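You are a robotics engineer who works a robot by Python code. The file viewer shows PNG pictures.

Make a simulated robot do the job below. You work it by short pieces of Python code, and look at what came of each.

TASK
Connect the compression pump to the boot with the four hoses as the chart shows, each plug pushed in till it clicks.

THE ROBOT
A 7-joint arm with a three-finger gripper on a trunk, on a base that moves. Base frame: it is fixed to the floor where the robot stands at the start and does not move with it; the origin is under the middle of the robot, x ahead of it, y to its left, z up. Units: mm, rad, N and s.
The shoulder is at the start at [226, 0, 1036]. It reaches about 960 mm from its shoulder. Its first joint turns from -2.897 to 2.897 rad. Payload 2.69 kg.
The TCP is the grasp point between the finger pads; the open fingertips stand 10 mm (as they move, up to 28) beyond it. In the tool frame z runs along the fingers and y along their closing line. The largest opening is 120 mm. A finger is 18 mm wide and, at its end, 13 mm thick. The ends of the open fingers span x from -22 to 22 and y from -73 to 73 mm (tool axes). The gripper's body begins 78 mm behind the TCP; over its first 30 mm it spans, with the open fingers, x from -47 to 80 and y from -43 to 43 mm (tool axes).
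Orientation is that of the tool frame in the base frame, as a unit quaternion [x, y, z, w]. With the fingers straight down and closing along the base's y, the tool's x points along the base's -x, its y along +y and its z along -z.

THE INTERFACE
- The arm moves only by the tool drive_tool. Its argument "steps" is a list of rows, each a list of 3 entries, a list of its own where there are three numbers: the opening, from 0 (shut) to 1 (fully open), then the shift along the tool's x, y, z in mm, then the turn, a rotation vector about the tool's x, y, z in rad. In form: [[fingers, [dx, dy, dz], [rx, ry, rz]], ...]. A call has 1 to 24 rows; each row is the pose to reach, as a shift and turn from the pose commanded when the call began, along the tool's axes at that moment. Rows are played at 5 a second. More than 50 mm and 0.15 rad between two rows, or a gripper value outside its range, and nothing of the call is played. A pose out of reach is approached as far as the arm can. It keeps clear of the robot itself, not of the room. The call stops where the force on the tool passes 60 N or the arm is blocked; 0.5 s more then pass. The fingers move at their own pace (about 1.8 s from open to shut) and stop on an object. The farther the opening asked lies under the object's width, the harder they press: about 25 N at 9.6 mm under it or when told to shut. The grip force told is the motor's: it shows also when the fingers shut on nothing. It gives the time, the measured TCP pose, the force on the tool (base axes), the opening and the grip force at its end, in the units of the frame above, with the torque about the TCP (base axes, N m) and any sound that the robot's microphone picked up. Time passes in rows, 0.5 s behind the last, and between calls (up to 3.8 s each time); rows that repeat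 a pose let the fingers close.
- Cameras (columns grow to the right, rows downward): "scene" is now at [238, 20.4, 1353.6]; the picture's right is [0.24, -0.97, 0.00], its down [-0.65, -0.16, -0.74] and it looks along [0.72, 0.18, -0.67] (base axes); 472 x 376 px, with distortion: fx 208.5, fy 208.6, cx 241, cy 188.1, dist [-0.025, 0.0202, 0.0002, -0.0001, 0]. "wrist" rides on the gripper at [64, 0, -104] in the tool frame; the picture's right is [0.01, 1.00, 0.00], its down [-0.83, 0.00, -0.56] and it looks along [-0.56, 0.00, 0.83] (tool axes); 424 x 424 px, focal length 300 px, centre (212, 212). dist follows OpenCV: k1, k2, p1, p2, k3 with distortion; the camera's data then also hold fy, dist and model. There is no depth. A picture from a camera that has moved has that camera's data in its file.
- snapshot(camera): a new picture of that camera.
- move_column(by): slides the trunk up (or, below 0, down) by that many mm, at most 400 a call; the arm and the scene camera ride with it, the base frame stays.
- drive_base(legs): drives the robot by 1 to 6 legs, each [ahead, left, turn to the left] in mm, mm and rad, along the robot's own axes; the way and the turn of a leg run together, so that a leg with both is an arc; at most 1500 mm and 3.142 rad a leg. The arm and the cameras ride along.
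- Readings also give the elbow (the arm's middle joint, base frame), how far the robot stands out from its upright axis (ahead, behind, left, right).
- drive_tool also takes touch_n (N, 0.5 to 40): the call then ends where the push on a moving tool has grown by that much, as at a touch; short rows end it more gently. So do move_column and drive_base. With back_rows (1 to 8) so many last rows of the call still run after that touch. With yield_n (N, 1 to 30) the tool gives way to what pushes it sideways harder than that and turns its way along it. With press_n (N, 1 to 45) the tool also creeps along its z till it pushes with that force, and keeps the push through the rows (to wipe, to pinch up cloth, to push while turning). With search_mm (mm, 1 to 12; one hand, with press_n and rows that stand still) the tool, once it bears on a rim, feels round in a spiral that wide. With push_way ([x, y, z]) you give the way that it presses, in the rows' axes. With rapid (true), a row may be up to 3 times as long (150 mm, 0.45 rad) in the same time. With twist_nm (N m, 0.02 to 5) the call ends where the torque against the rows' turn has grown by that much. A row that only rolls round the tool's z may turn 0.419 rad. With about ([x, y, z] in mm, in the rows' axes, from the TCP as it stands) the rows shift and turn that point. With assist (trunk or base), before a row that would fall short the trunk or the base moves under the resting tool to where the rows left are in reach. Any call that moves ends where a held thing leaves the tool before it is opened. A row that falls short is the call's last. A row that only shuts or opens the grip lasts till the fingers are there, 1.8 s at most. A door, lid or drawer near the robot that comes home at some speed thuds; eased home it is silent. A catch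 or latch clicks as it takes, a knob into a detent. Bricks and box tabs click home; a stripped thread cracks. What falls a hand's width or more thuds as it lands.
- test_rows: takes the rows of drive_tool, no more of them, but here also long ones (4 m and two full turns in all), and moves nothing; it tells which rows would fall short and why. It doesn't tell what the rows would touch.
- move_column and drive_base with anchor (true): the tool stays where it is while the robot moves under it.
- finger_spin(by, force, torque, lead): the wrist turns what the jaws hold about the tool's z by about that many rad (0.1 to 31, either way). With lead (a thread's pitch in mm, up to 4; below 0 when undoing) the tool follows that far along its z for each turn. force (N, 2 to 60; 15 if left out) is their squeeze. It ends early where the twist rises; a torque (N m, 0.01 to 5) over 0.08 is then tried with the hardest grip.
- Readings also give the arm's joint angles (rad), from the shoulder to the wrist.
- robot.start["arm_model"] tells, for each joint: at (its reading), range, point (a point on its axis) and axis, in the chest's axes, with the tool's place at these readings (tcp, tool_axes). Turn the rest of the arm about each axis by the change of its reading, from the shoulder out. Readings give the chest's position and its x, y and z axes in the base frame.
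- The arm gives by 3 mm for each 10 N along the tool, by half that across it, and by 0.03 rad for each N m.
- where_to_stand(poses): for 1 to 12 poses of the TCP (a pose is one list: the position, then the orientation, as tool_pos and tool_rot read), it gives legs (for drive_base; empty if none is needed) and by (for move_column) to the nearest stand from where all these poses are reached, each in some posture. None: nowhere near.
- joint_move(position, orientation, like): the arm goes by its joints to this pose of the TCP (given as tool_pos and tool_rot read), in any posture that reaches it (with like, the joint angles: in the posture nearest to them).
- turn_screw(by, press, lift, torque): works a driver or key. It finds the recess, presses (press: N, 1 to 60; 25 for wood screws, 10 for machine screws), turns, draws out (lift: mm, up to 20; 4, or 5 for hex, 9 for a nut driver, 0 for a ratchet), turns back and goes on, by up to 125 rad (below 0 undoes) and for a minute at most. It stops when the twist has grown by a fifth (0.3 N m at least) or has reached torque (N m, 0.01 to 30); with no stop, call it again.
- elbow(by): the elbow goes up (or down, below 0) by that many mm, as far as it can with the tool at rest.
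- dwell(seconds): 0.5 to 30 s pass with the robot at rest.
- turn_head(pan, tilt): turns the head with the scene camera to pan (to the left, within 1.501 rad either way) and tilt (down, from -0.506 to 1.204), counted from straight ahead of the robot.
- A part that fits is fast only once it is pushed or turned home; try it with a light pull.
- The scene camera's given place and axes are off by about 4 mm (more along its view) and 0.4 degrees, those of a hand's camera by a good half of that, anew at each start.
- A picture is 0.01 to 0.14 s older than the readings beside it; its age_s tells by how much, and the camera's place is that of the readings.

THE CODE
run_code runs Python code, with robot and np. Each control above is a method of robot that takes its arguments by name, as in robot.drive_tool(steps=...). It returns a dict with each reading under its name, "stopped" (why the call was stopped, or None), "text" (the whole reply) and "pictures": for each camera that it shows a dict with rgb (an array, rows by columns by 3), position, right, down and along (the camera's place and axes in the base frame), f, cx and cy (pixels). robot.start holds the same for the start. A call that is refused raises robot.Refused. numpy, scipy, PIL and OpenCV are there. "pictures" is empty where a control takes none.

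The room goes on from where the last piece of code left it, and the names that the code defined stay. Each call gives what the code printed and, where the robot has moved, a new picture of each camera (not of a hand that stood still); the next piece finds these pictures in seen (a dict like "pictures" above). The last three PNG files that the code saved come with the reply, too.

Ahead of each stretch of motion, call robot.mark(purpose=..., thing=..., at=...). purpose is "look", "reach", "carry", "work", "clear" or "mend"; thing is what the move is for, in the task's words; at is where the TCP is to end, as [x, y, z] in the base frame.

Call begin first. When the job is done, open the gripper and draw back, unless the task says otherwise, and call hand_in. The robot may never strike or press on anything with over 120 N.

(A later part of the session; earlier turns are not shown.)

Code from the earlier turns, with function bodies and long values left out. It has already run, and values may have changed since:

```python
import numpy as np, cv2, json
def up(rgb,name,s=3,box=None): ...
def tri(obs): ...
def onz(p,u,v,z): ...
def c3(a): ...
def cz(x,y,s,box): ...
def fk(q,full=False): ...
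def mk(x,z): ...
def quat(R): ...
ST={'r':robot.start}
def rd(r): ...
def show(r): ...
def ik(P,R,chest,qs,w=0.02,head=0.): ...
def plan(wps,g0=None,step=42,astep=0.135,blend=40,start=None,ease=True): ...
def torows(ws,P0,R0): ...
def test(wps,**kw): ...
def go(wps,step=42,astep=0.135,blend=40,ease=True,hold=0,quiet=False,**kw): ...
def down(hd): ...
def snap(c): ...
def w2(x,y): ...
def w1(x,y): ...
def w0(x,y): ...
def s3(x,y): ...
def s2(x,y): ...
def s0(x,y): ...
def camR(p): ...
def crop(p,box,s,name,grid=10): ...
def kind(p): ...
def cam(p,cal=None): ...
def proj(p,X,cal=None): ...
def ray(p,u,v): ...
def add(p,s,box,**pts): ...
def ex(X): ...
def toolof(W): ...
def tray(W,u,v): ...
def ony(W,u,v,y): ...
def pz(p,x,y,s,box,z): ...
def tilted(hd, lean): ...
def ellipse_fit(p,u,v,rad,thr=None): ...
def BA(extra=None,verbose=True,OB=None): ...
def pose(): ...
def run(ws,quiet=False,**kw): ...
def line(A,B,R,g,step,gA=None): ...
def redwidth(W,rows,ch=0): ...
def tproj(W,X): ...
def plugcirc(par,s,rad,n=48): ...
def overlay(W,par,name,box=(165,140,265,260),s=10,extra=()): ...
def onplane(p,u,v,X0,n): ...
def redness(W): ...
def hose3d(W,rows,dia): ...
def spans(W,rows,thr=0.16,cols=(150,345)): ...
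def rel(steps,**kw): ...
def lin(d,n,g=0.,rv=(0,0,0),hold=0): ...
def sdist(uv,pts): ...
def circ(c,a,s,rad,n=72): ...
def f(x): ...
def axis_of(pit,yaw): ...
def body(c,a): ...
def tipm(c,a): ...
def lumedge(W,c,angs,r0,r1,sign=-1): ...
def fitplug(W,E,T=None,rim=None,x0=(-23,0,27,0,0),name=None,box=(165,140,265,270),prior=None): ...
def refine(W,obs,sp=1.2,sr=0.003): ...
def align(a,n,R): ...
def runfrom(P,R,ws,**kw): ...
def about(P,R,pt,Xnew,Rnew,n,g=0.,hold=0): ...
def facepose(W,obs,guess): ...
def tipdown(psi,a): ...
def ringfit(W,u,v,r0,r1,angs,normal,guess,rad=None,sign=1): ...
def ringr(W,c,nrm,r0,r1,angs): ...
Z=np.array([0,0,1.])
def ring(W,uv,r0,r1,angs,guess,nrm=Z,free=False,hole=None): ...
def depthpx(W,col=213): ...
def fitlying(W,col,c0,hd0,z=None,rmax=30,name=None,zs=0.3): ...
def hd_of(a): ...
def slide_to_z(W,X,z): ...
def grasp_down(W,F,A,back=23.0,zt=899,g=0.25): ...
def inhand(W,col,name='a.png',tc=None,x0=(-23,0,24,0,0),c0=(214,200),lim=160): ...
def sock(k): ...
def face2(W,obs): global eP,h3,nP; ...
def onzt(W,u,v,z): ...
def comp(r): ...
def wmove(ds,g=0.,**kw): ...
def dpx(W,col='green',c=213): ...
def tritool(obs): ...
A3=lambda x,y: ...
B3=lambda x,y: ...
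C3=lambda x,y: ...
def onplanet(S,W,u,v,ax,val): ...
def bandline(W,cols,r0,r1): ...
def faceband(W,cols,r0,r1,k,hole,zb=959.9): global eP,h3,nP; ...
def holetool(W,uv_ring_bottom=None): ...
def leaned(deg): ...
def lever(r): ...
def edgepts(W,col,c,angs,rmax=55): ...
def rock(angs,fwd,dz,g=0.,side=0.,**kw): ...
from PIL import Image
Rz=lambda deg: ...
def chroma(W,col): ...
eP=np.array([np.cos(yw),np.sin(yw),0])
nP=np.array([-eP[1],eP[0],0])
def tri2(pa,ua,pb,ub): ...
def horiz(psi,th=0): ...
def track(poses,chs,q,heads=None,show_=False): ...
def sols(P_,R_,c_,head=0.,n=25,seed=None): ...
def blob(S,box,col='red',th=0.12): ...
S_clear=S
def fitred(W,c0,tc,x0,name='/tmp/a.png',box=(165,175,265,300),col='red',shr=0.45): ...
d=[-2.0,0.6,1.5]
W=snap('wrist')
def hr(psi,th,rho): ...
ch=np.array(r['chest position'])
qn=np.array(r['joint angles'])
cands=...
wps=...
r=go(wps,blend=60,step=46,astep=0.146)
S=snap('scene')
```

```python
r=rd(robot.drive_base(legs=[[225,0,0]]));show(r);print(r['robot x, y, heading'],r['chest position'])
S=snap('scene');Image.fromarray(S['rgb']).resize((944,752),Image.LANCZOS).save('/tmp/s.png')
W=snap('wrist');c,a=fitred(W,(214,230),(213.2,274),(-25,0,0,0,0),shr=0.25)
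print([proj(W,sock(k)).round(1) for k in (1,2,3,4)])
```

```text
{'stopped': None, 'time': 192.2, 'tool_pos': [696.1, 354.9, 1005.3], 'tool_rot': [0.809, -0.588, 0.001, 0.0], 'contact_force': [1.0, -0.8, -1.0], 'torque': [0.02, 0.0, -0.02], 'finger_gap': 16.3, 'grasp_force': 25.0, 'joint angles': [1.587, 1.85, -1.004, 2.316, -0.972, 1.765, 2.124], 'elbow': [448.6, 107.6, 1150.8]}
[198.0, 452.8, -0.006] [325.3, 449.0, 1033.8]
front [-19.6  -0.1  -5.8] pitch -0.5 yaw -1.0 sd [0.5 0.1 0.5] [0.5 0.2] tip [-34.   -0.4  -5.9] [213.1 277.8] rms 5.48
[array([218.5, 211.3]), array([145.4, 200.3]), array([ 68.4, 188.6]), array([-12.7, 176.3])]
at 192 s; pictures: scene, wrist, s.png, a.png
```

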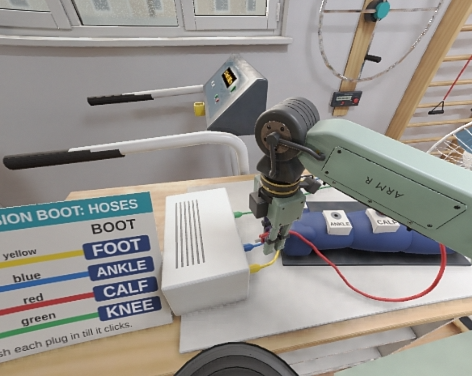

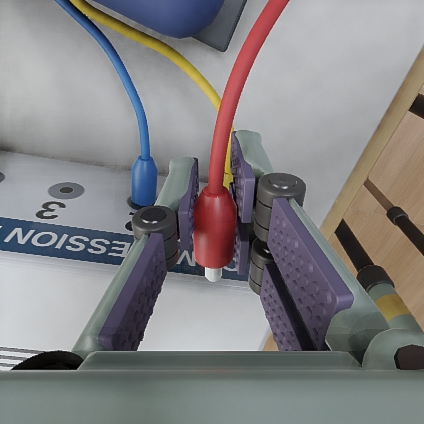

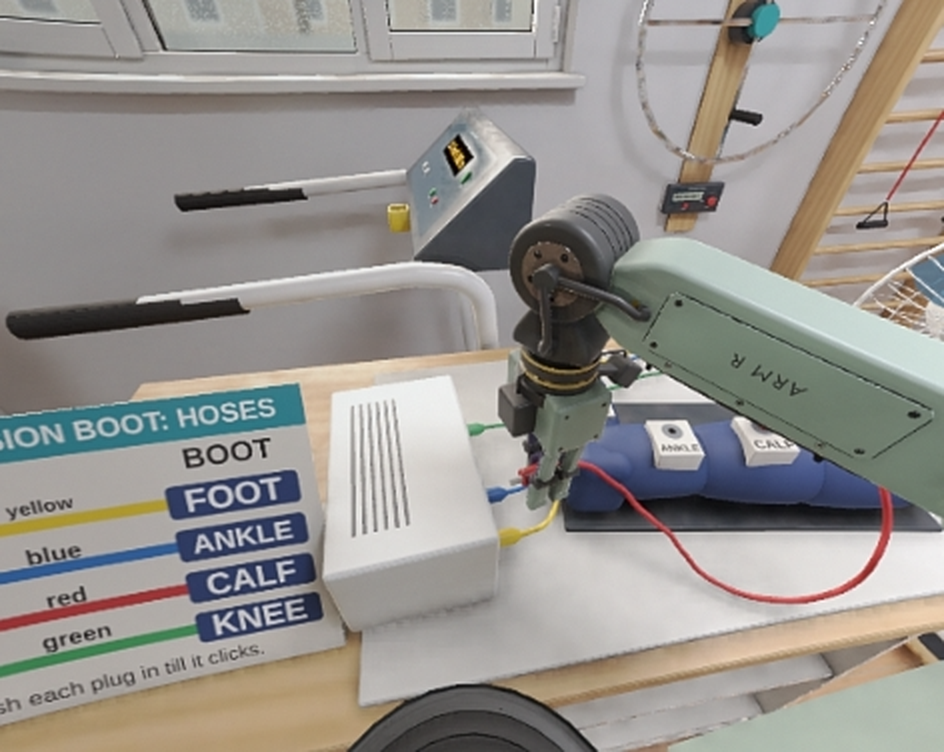

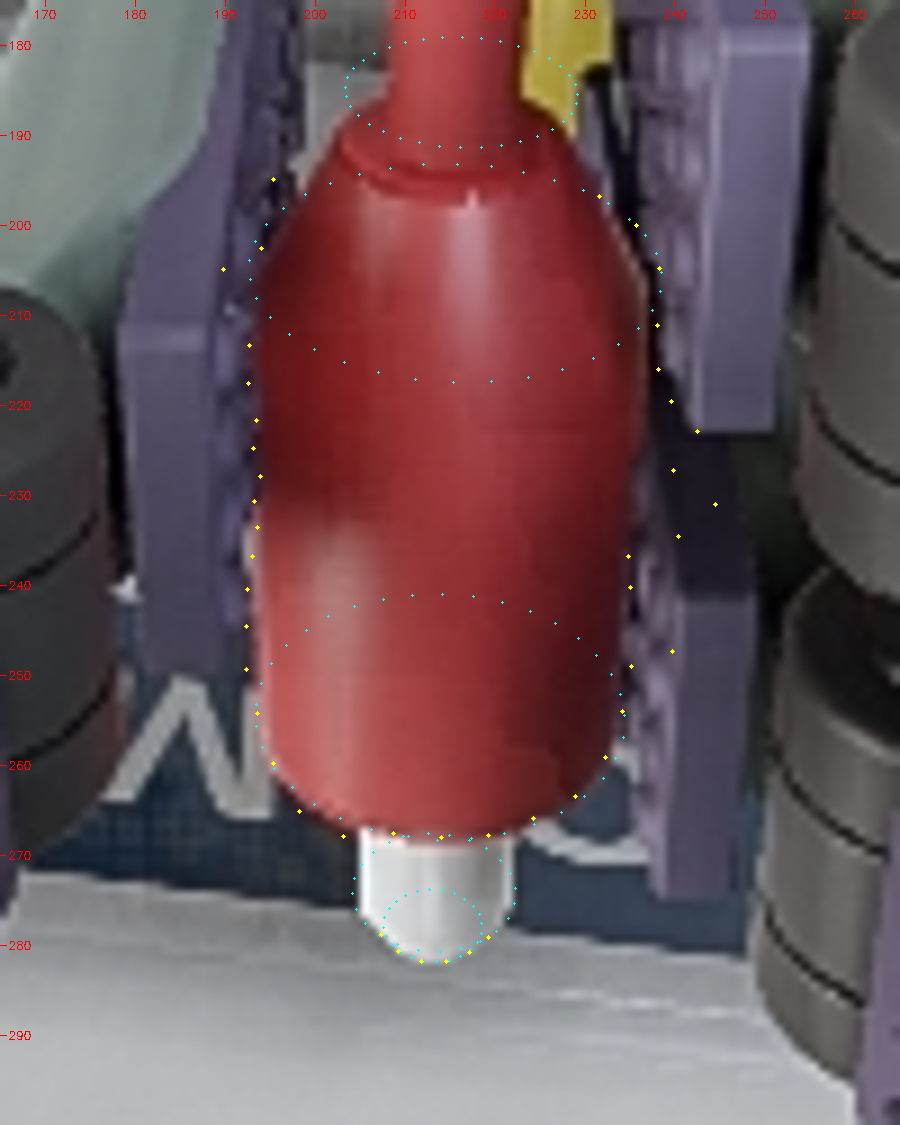

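```python
TIP=np.array([-39.5,-0.3,-0.3])
Rh=down(hd_of(nP));H=sock(3)-14*nP-Rh@TIP+np.array([0,0,2.0]);print(H)
wps=[(np.array([712,360,968.]),down(-78),0),(np.array([H[0],H[1],966.]),Rh,0),(H,Rh,0)]
robot.mark(purpose='carry',thing='red plug to pump socket 3',at=H.round().tolist())
r=go(wps,blend=15,step=24,hold=2)
W=snap('wrist');crop(W,(130,170,300,350),5.5,'/tmp/a.png')
print([proj(W,sock(k)).round(1) for k in (2,3,4)])
```

```text
[791.61026616 372.58728537 918.86176346]
{'stopped': None, 'time': 195.0, 'tool_pos': [790.4, 373.1, 918.4], 'tool_rot': [0.752, -0.659, -0.001, 0.0], 'contact_force': [1.2, 0.5, -0.4], 'torque': [0.02, -0.02, -0.02], 'finger_gap': 16.3, 'grasp_force': 24.7, 'joint angles': [1.353, 1.857, -1.361, 2.189, -1.215, 1.571, 2.299], 'elbow': [531.7, 117.3, 1140.8]}
{'mean force': [-0.04, 0.5, -0.1], "joints allow a turn about the tool's z of": [0.698, -5.411]}
[array([322. , 293.8]), array([214.3, 294.1]), array([106.3, 294.4])]
at 195 s; pictures: scene, wrist, a.png
```

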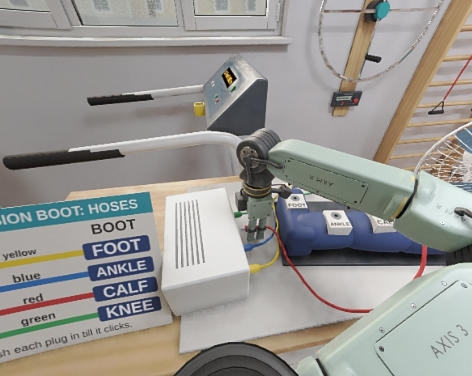

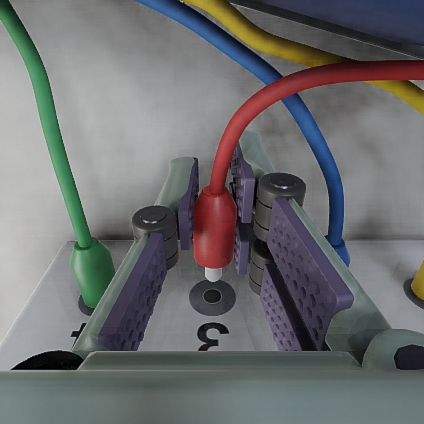

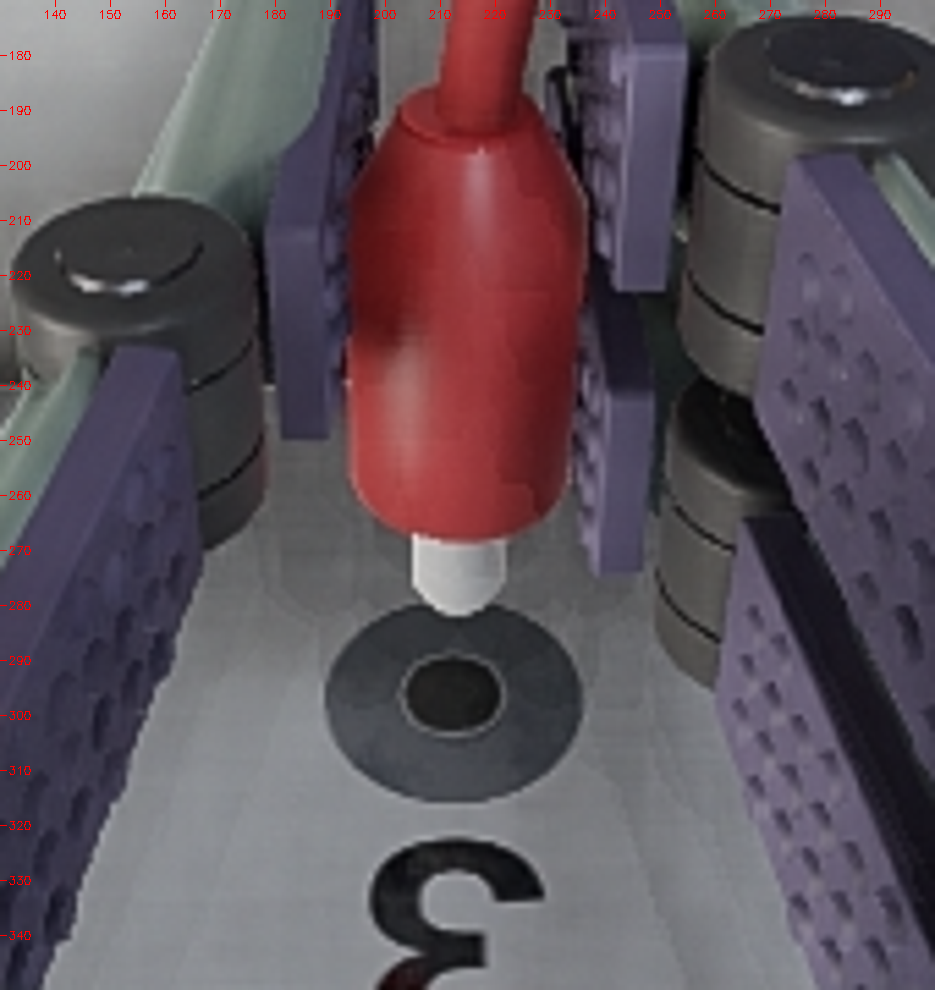

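```python
W=snap('wrist');P,R=toolof(W);print(P,pose()[0])
X=ring(W,(212.5,297.5),14,27,[a_ for a_ in range(-150,151,10)],sock(3),nrm=-nP,hole=(212.5,296.3))
print('ring in tool',(R.T@(X-P)).round(1))
for z in (916.5,917.5,918.5): 
    X2=onz(W,212.5,296.3,z);print(z,(R.T@(X2-P)).round(1))
print(proj(W,P+R@TIP))
```

```text
[792.27807767 371.57697474 919.46758233] [791.33903883 372.33848737 918.93379116]
ring [785.7 425.5 918.8] [0.1 0.3 0.2] tilt [0. 0.] rms 0.34
ring in tool [-54.3  -0.5   0.8]
916.5 [-57.   -0.5   3.1]
917.5 [-55.8  -0.5   2.1]
918.5 [-54.7  -0.5   1.1]
[213.15571096 277.3709864 ]
at 195 s; pictures: none, as the robot has not moved
```

```python
Xh=P+R@np.array([-54.6,-0.5,1.1]);h3=Xh.copy()
Rh=down(hd_of(nP)+0.6)
ws=about(P,R,TIP,Xh-4*nP,Rh,2)
P1=ws[-1][0]
ws+=line(P1,P1+17*nP,Rh,0.,1.7)
robot.mark(purpose='work',thing='red plug into pump socket 3',at=(P1+16*nP).round().tolist())
r=runfrom(P,R,ws,touch_n=6);print(comp(r))
W=snap('wrist');crop(W,(150,170,280,330),6,'/tmp/a.png')
```

```text
{'stopped': "stopped in row 9: the force on the tool changed by as much as was asked; the commanded pose now lies on the row's line, as far along as the tool got", 'time': 197.3, 'tool_pos': [789.2, 388.6, 916.9], 'tool_rot': [0.757, -0.653, 0.002, -0.003], 'contact_force': [0.0, -2.3, -0.1], 'torque': [0.01, -0.04, -0.01], 'finger_gap': 16.3, 'grasp_force': 24.7, 'joint angles': [1.325, 1.866, -1.36, 2.215, -1.215, 1.553, 2.334], 'elbow': [541.3, 125.5, 1144.2]}
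{"joints allow a turn about the tool's z of": [0.698, -5.411], 'stopped in row 9': "the force on the tool changed by as much as was asked; the commanded pose now lies on the row's line, as far along as the tool got"}
axial -2.3 side -0.3 up -0.1 heard None
at 197 s; pictures: scene, wrist, a.png
```

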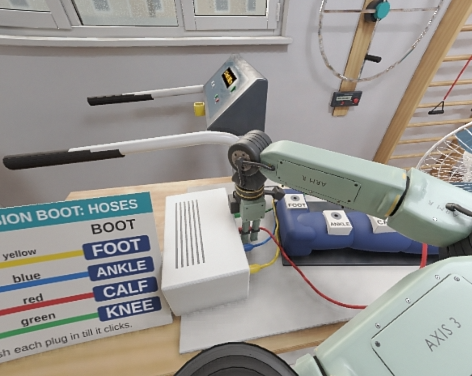

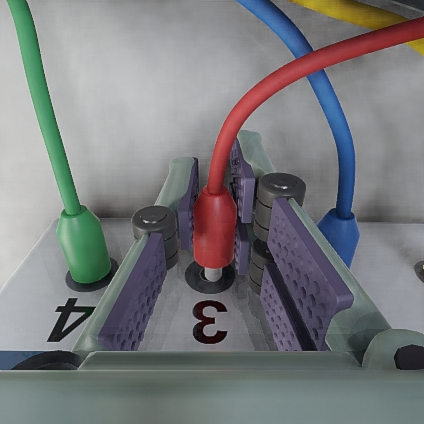

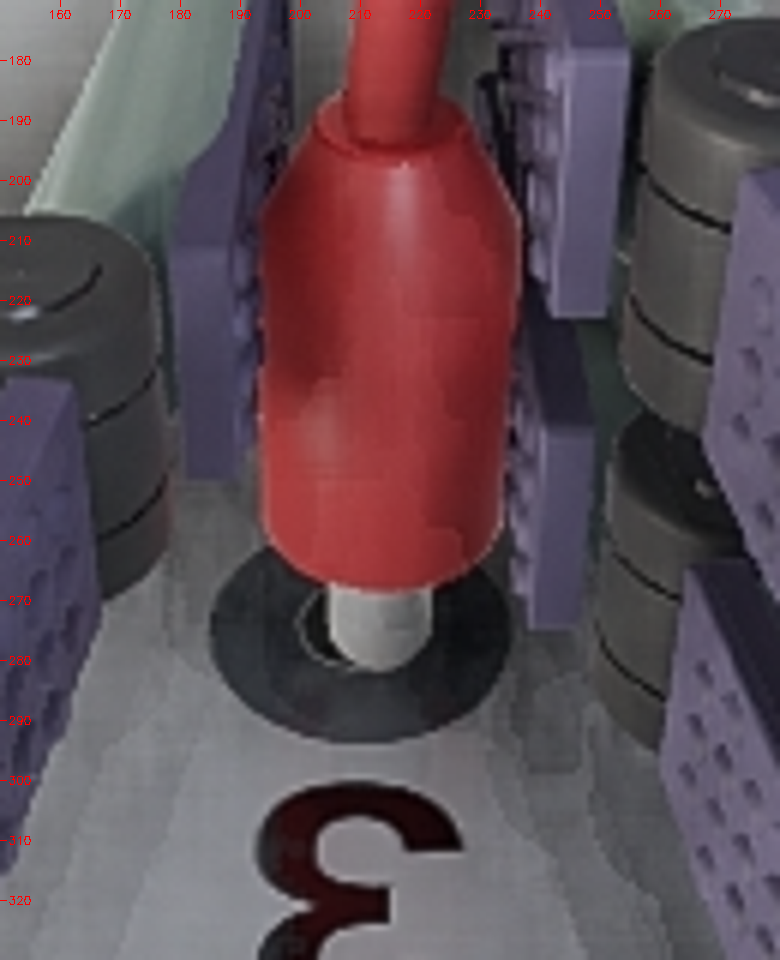

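```python
rows=[[0.,[1.2,-1.6,1.6],[0,0,0]]]+[[0.,[1.2-1.6*i,-1.6,1.6],[0,0,0]] for i in range(1,10)]
r=rel(rows,touch_n=7);print(comp(r))
W=snap('wrist');crop(W,(150,170,280,330),6,'/tmp/a.png')
```

```text
{'stopped': "stopped in row 9: the force on the tool changed by as much as was asked; the commanded pose now lies on the row's line, as far along as the tool got", 'time': 199.5, 'tool_pos': [789.1, 396.7, 915.3], 'tool_rot': [0.757, -0.653, 0.002, -0.003], 'contact_force': [0.1, -2.1, -0.6], 'torque': [0.03, 0.03, -0.03], 'finger_gap': 16.3, 'grasp_force': 25.1, 'joint angles': [1.307, 1.869, -1.365, 2.218, -1.215, 1.545, 2.354], 'elbow': [544.4, 128.7, 1146.2]}
{"joints allow a turn about the tool's z of": [0.698, -5.411], 'stopped in row 9': "the force on the tool changed by as much as was asked; the commanded pose now lies on the row's line, as far along as the tool got"}
axial -2.1 side -0.2 up -0.6 heard None
at 200 s; pictures: scene, wrist, a.png
```

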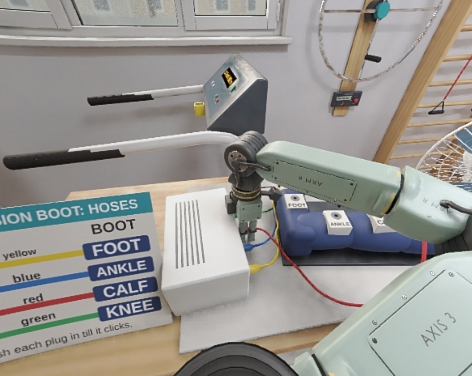

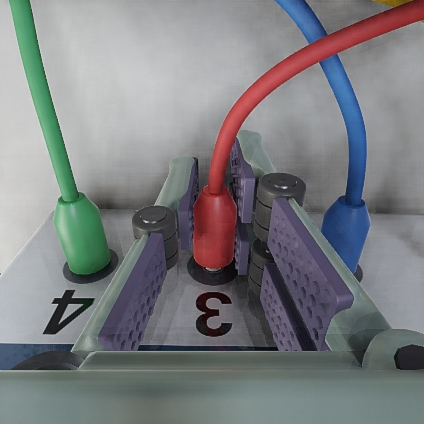

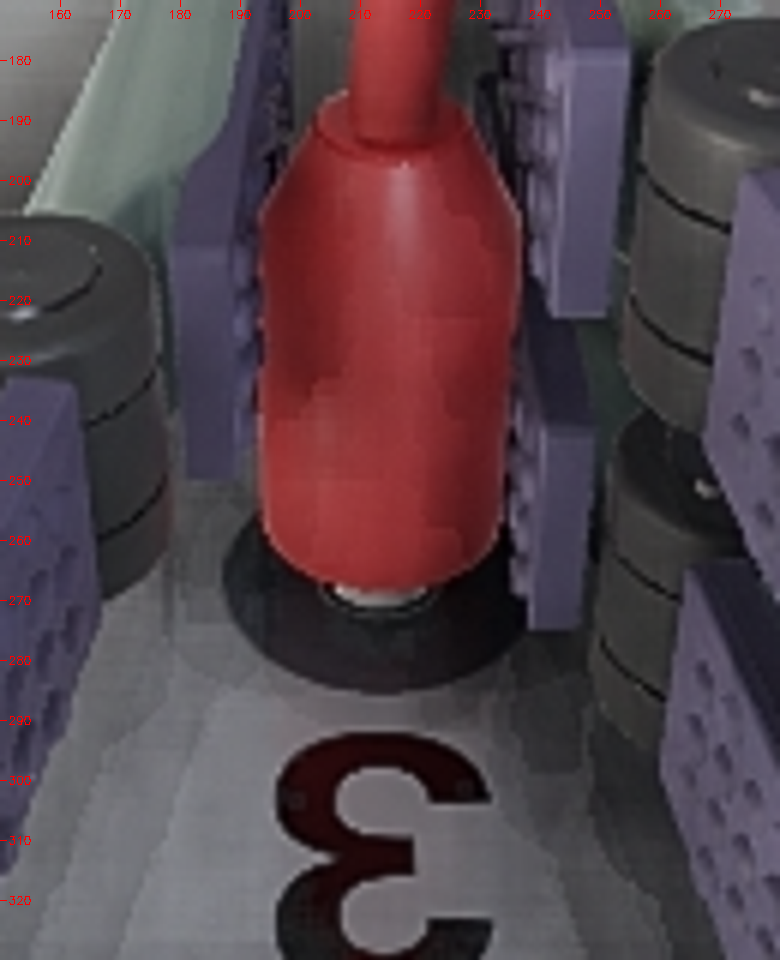

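```python
r=wmove([1.5*nP,2.6*nP,2.6*nP,2.6*nP])
P,R=pose()
d=(R.T@(-3.6*nP)).round(2).tolist()
r=rel([[0.,d,[0,0,0]],[0.205,d,[0,0,0]],[0.205,d,[0,0,0]]])
W=snap('wrist');crop(W,(150,170,280,330),6,'/tmp/a.png')
```

```text
None [788.9, 397.1, 915.4] 16.3 [0.06, 0.02, -0.1] axial -8.1 side 0.7 up 0.2 heard None
{'stopped': None, 'time': 201.3, 'tool_pos': [790.1, 395.7, 915.1], 'tool_rot': [0.757, -0.653, 0.002, -0.003], 'contact_force': [0.2, 0.5, -0.3], 'torque': [0.0, -0.01, 0.01], 'finger_gap': 24.4, 'grasp_force': 0.1, 'joint angles': [1.307, 1.871, -1.367, 2.217, -1.215, 1.545, 2.353], 'elbow': [546.7, 128.1, 1147.2]}
{'mean force': [-0.06, 0.0, -0.14], "joints allow a turn about the tool's z of": [0.698, -5.411]}
at 201 s; pictures: scene, wrist, a.png
```

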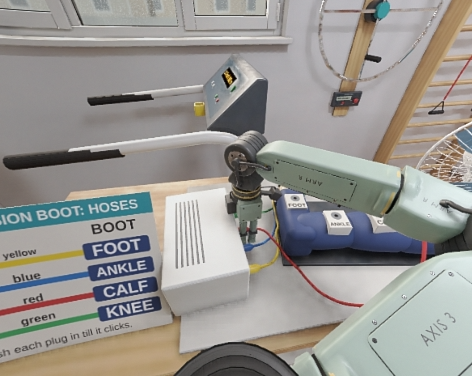

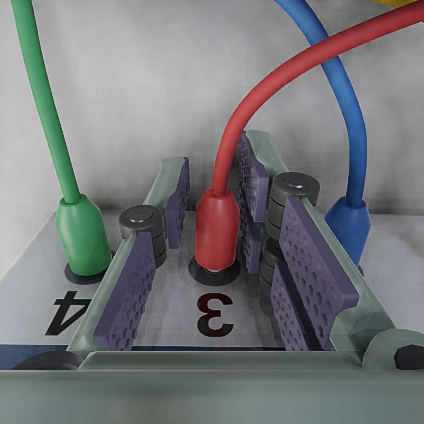

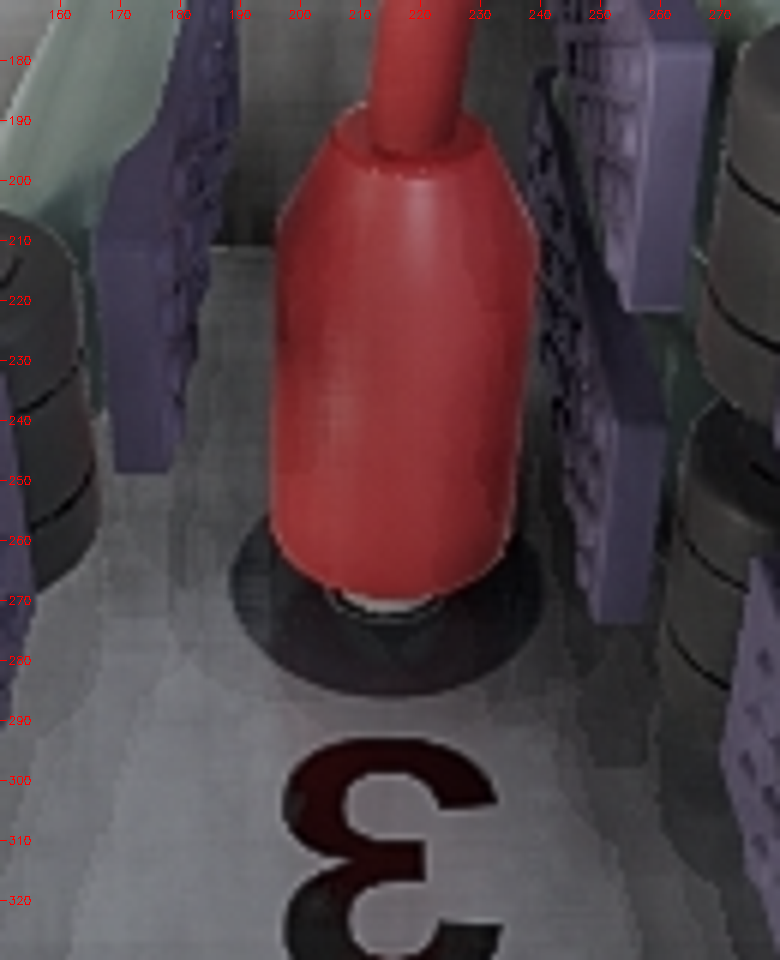

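```python
P,R=toolof(W)
X=ring(W,(214.6,267.5),15,31,list(range(-95,96,8)),sock(3),nrm=-nP)
print('ring in tool',(R.T@(X-P)).round(1),proj(W,X))
Xh=X;RL=leaned(1.8)
Pl=Xh-RL@np.array([-31.8,0.0,-10.]);print(Pl,P)
assert np.linalg.norm((Pl-P)[:2])<4
ws=about(P,R,np.zeros(3),Pl+5*Z,RL,2,g=0.205)+line(Pl+5*Z,Pl-5*Z,RL,0.205,1.5)
r=runfrom(P,R,ws,touch_n=5);print(comp(r))
W=snap('wrist');crop(W,(150,170,280,330),6,'/tmp/a.png')
P,R=toolof(W);print('hole in tool',(R.T@(Xh-P)).round(1),proj(W,Xh))
```

```text
ring [785.6 424.6 919.4] [0.1 0.5 0.5] tilt [0. 0.] rms 0.49
ring in tool [-30.    0.3  -2.7] [214.53359491 266.52867631]
[789.91630472 392.76255285 910.39905365] [790.34731305 394.90372689 916.75064586]
{'stopped': "stopped in row 7: the force on the tool changed by as much as was asked; the commanded pose now lies on the row's line, as far along as the tool got", 'time': 203.3, 'tool_pos': [788.4, 394.1, 908.6], 'tool_rot': [0.752, -0.659, 0.012, 0.011], 'contact_force': [-0.8, 0.4, 0.0], 'torque': [0.0, -0.01, -0.02], 'finger_gap': 24.4, 'grasp_force': 0.1, 'joint angles': [1.297, 1.885, -1.391, 2.225, -1.236, 1.543, 2.381], 'elbow': [549.0, 128.8, 1151.5]}
{"joints allow a turn about the tool's z of": [0.524, -5.411], 'stopped in row 7': "the force on the tool changed by as much as was asked; the commanded pose now lies on the row's line, as far along as the tool got"}
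axial 0.5 side -0.7 up 0.0 heard None
hole in tool [-31.2  -1.9 -11. ] [209.80440247 282.00751468]
at 203 s; pictures: scene, wrist, a.png
```

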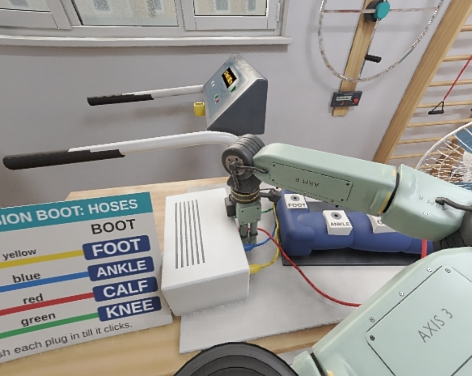

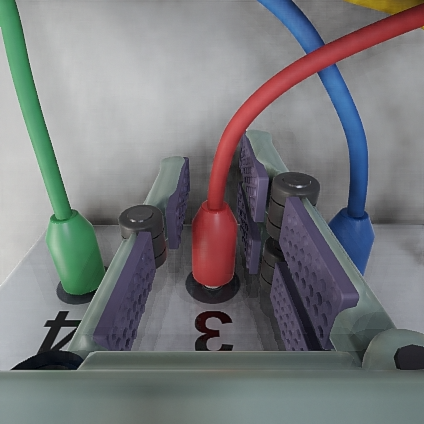

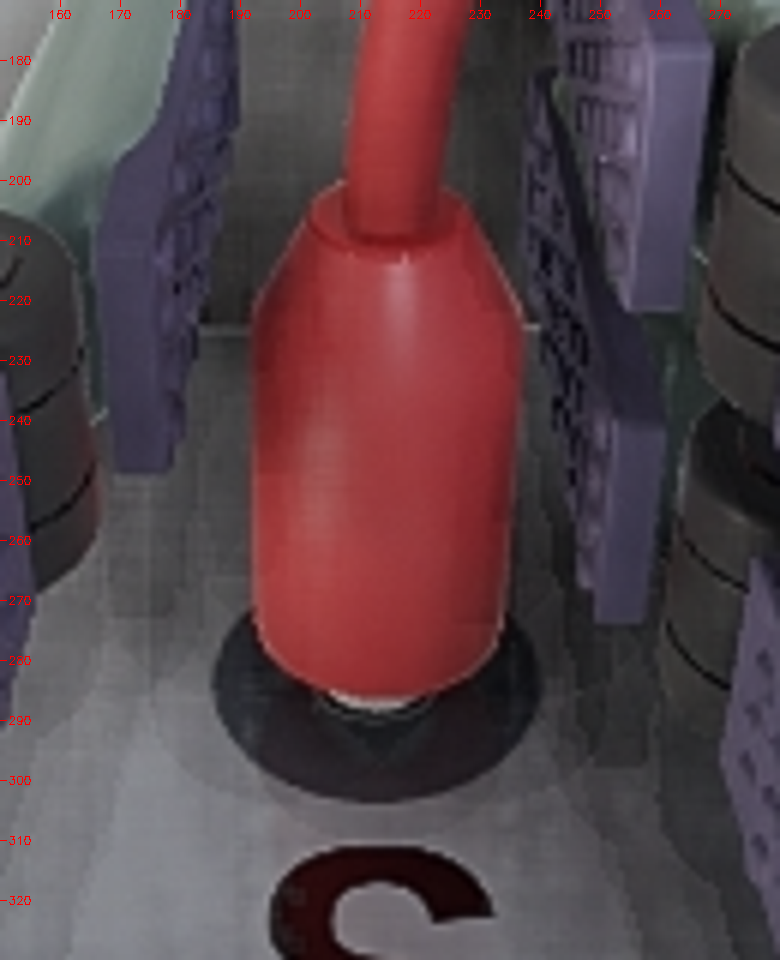

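```python
P,R=pose()
dz=lambda k:(R.T@np.array([0,0,-k])+np.array([0,-0.4,0])).round(2).tolist()
r=rel([[0.205,dz(3),[0,0,0]],[0.205,dz(6),[0,0,0]],[0.205,dz(8.2),[0,0,0]],[0.,dz(8.2),[0,0,0]],[0.,dz(8.2),[0,0,0]],[0.,dz(8.2),[0,0,0]]]);print(comp(r));lever(r)
Fz=r['mean force'][2]
if 14<Fz<27 and r['finger_gap']>14:
    r=rock([.015,.03,.045,.06,.075,.075,.075],[.9,1.8,2.6,3.2,3.6,3.6,3.6],[0]*7);lever(r)
W=snap('wrist');crop(W,(150,170,280,330),6,'/tmp/a.png');print(pose()[1][:,2])
```

```text
{'stopped': None, 'time': 205.0, 'tool_pos': [788.7, 395.0, 908.2], 'tool_rot': [0.752, -0.659, 0.004, 0.002], 'contact_force': [-1.5, 1.2, 17.3], 'torque': [0.54, 0.18, 0.01], 'finger_gap': 15.9, 'grasp_force': 25.0, 'joint angles': [1.3, 1.873, -1.391, 2.222, -1.232, 1.534, 2.374], 'elbow': [549.4, 128.7, 1146.9]}
{'mean force': [-0.74, 0.98, 17.65], "joints allow a turn about the tool's z of": [0.524, -5.411]}
axial 1.1 side -0.6 up 17.6 heard None
Me 0.56 contact ahead of TCP if 80 mm up: 36.5 Mn 0.11
None [786.2, 399.9, 906.2] 16.6 [0.3, 0.16, 0.06] axial -9.8 side -1.3 up 21.5 heard snap
Me 0.32 contact ahead of TCP if 80 mm up: -21.8 Mn 0.12
[-0.00755893  0.05056391 -0.99869222]
at 207 s; pictures: scene, wrist, a.png
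```

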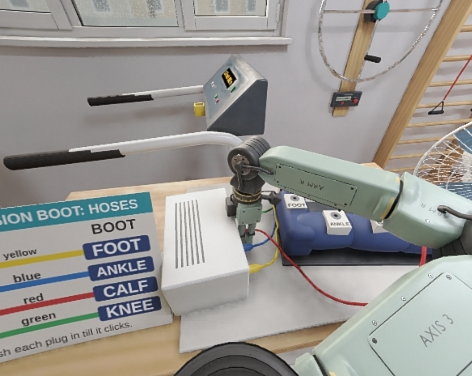

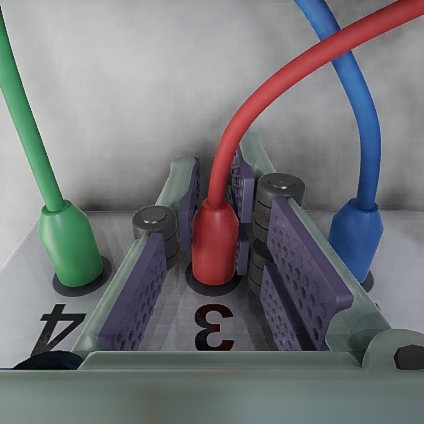

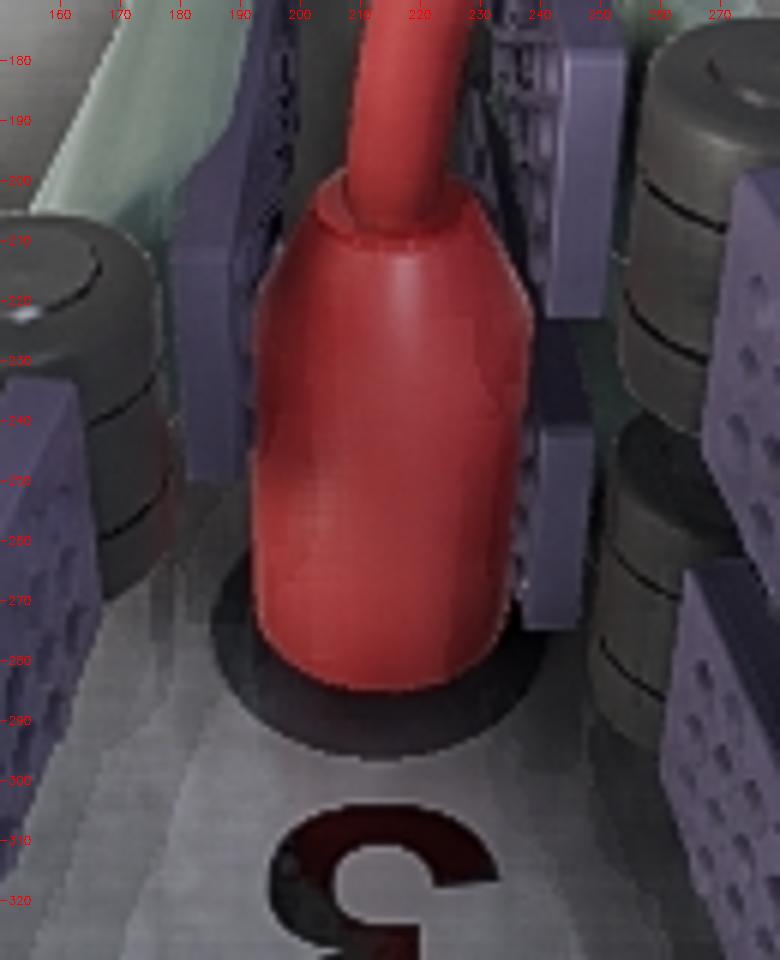

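```python
robot.mark(purpose='work',thing='red plug in socket 3: light pull to check, easing the pump back',at=[788,389,907])
P,R=pose()
rows=[]
for t,b,a_ in ((.35,2.2,0),(.7,4.2,0),(1,6,0),(1,8,0),(1,10.5,.004),(1,13,.010),(1,15.5,.016),(1,18,.022),(1,18,.022),(1,18,.022)):
    rows.append([0.,(R.T@(-b*nP+8.6*t*Z-a_*60*eP)).round(2).tolist(),(R.T@np.array([0,0,-a_])).round(4).tolist()])
r=rd(robot.drive_tool(steps=rows));print(r['stopped'],r['tool_pos'],r['finger_gap'],r['torque'],comp(r))
W=snap('wrist');crop(W,(150,170,280,330),6,'/tmp/a.png')
```

```text
None [787.6, 391.2, 907.5] 17.5 [-0.08, 0.03, -0.01] axial 10.4 side 0.0 up 1.4 heard None
at 209 s; pictures: scene, wrist, a.png
```

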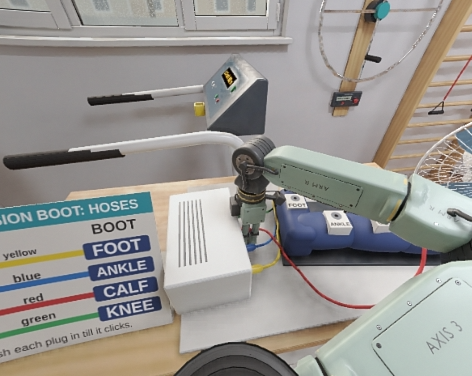

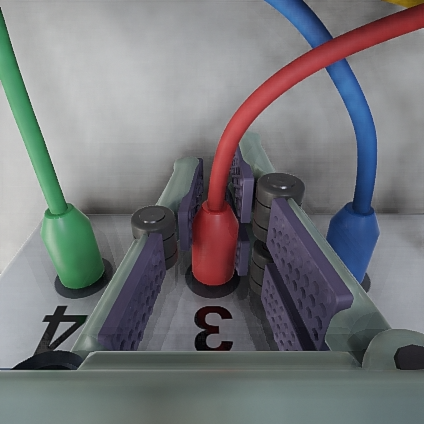

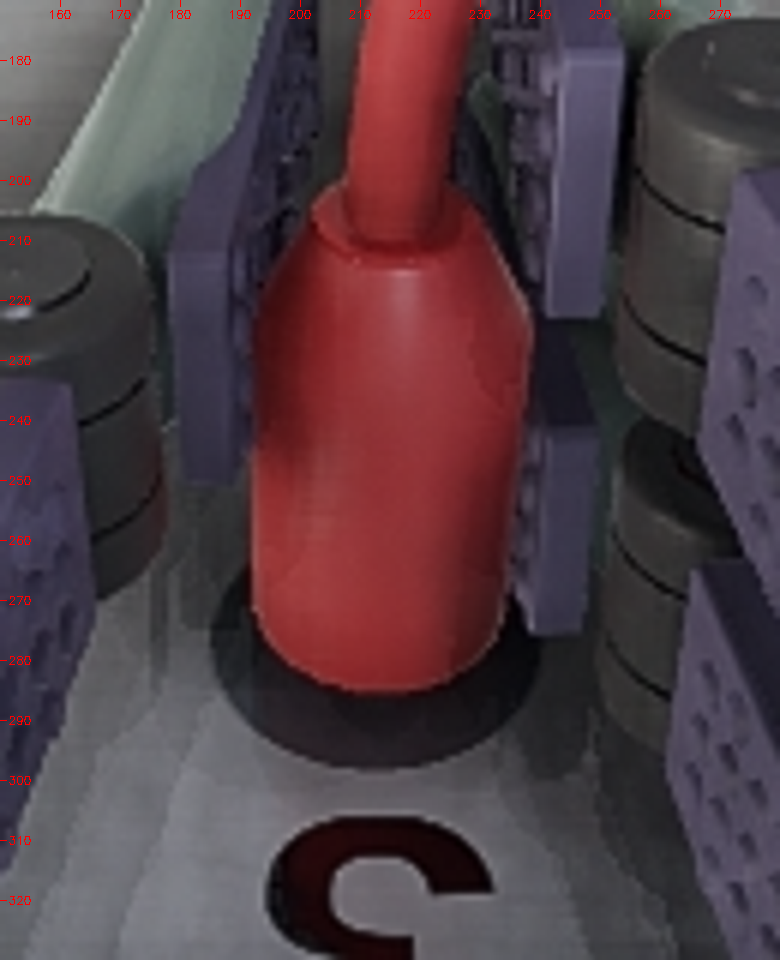

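```python
P,R=pose()
robot.mark(purpose='clear',thing='red plug in socket 3',at=[790,385,990])
d=(R.T@(5.5*nP)).round(2).tolist();d2=(R.T@(3*nP)).round(2).tolist()
r=rel([[0.,d2,[0,0,0]],[0.,d,[0,0,0]],[0.,d,[0,0,0]],[0.215,d,[0,0,0]],[0.215,d2,[0,0,0]]])
W=snap('wrist');crop(W,(30,170,400,330),2.7,'/tmp/a.png')
S=snap('scene');crop(S,(280,140,440,230),6,'/tmp/s.png')
```

```text
{'stopped': None, 'time': 210.3, 'tool_pos': [788.2, 391.6, 907.4], 'tool_rot': [0.745, -0.667, -0.016, -0.014], 'contact_force': [0.2, 0.2, 0.2], 'torque': [0.0, -0.01, 0.0], 'finger_gap': 25.9, 'grasp_force': 0.1, 'joint angles': [1.339, 1.848, -1.384, 2.215, -1.21, 1.52, 2.351], 'elbow': [539.6, 123.9, 1141.7]}
{"joints allow a turn about the tool's z of": [0.698, -5.411]}
at 210 s; pictures: scene, wrist, a.png, s.png
```

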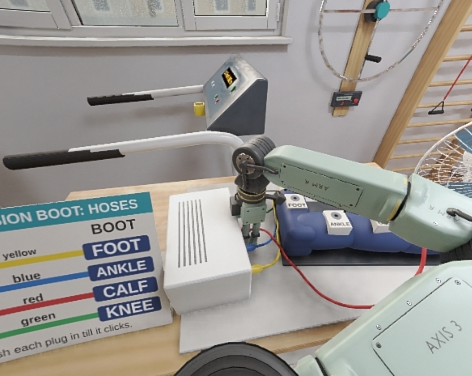

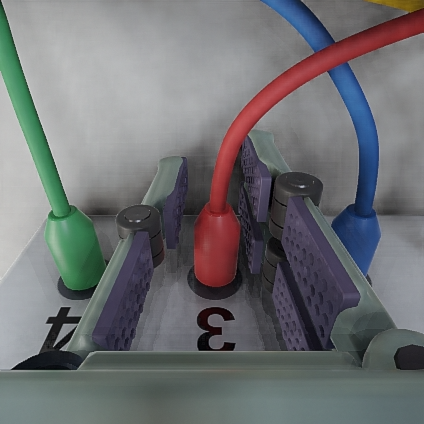

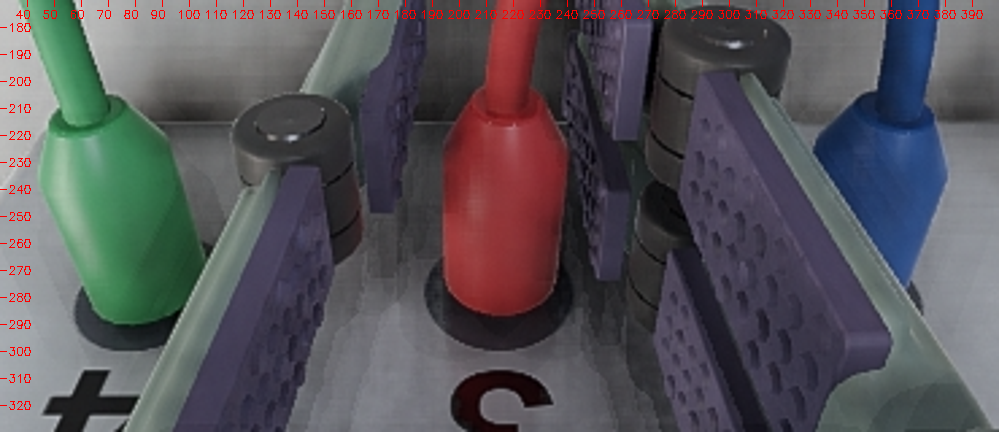

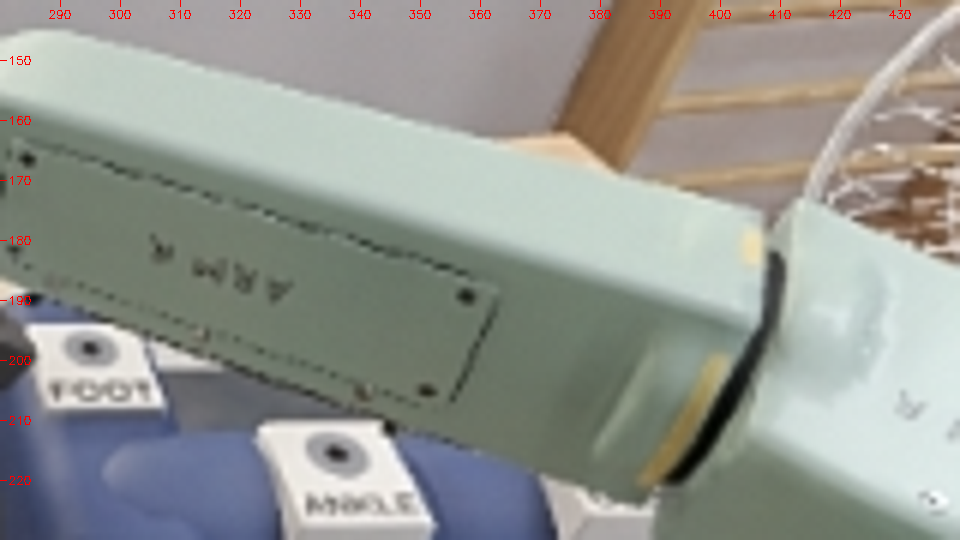

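```python
crop(W,(150,170,280,330),6,'/tmp/a.png')
S=S_clear
crop(S,(270,130,400,175),8,'/tmp/s.png')
for n_,uv in (('yellow',(318.5,143)),('blue',(337,145.5)),('green',(365.5,150.3))): print(n_,onz(S,*uv,877))
Image.fromarray(S['rgb']).crop((350,60,472,220)).resize((732,960),Image.BICUBIC).save('/tmp/b.png')
```

```text
yellow [1079.8  -21.1  877. ]
blue [1047.3  -99.2  877. ]
green [ 991.1 -209.4  877. ]
at 210 s; pictures: a.png, s.png, b.png
```

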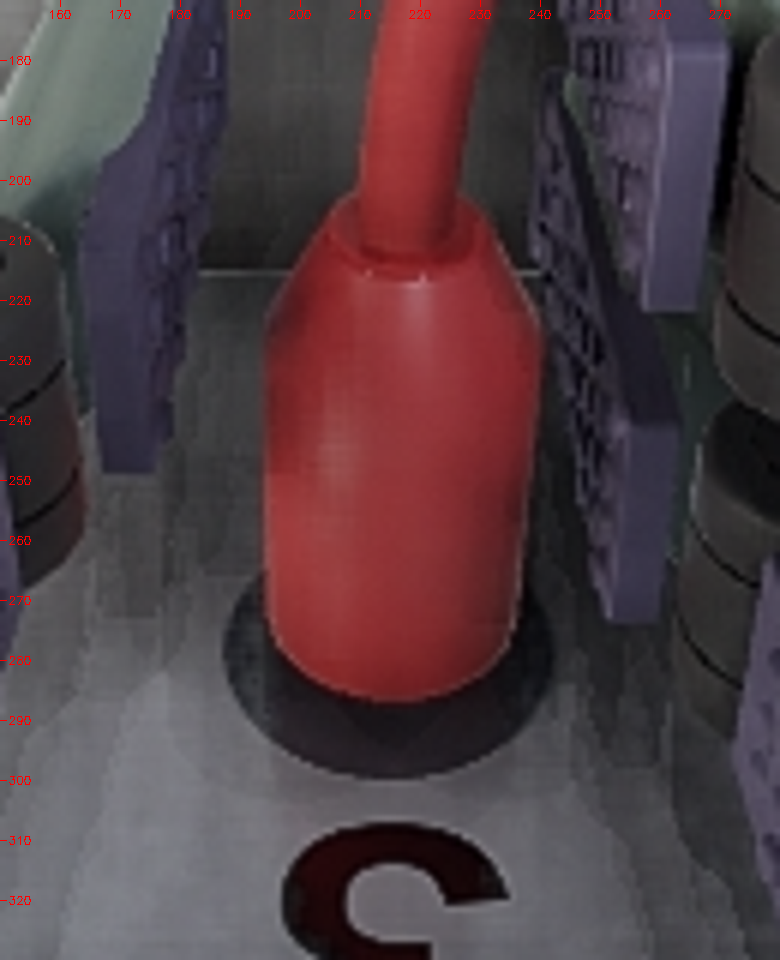

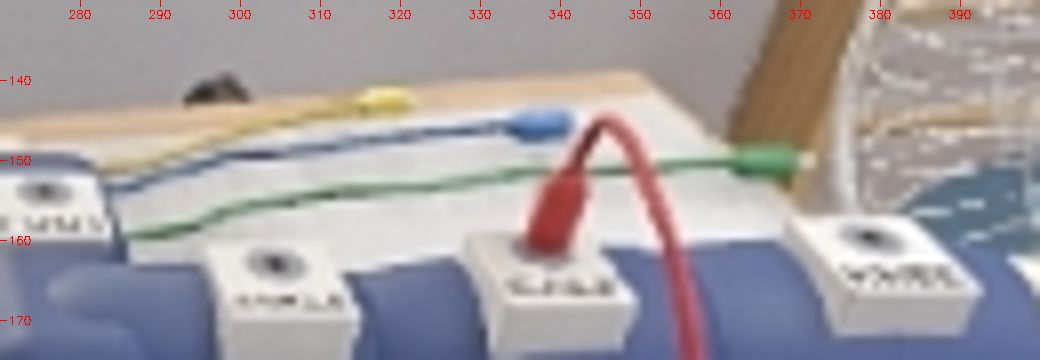

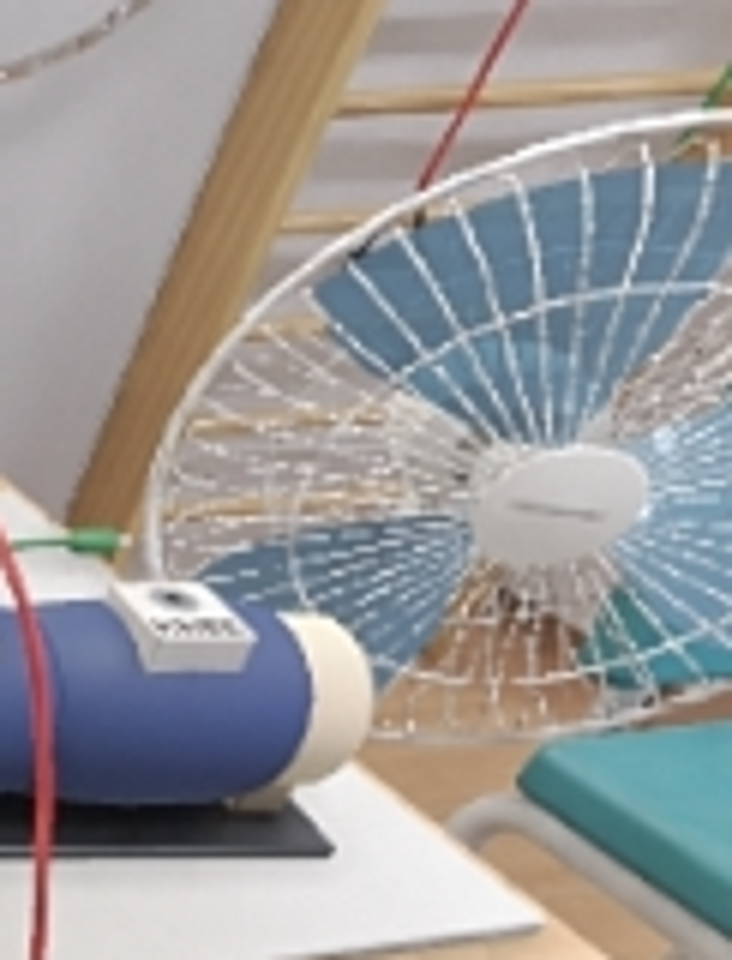

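```python
P,R=pose()
robot.mark(purpose='work',thing='red plug: press fully home in socket 3',at=[788,394,907])
dz=lambda k:(R.T@np.array([0,0,-k])+np.array([0,0.7,0])).round(2).tolist()
r=rel([[0.215,dz(3.5),[0,0,0]],[0.215,dz(7),[0,0,0]],[0.,dz(7.5),[0,0,0]],[0.,dz(7.5),[0,0,0]],[0.,dz(7.5),[0,0,0]]]);print(comp(r));lever(r)
r=rock([.012,.024,.034,.034,.034],[1.2,2.4,3.4,3.4,3.4],[0]*5);lever(r)
W=snap('wrist');crop(W,(150,170,280,330),6,'/tmp/a.png');print(pose()[1][:,2])
```

```text
{'stopped': None, 'time': 211.8, 'tool_pos': [787.6, 391.3, 905.2], 'tool_rot': [0.745, -0.667, -0.022, -0.018], 'contact_force': [-1.0, 1.9, 14.3], 'torque': [0.31, 0.41, -0.01], 'finger_gap': 17.3, 'grasp_force': 23.8, 'joint angles': [1.339, 1.84, -1.389, 2.21, -1.204, 1.517, 2.346], 'elbow': [536.7, 119.8, 1136.2]}
{'mean force': [0.97, 1.06, 14.39], "joints allow a turn about the tool's z of": [0.698, -5.411]}
axial 0.9 side 1.1 up 14.4 heard None
Me 0.36 contact ahead of TCP if 80 mm up: 30.3 Mn 0.37
None [786.8, 392.6, 904.2] 17.3 [0.13, 0.19, -0.01] axial -4.4 side -3.0 up 18.7 heard None
Me 0.15 contact ahead of TCP if 80 mm up: -10.7 Mn 0.17
[-0.01379303  0.0768159  -0.99694988]
at 213 s; pictures: scene, wrist, a.png
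```

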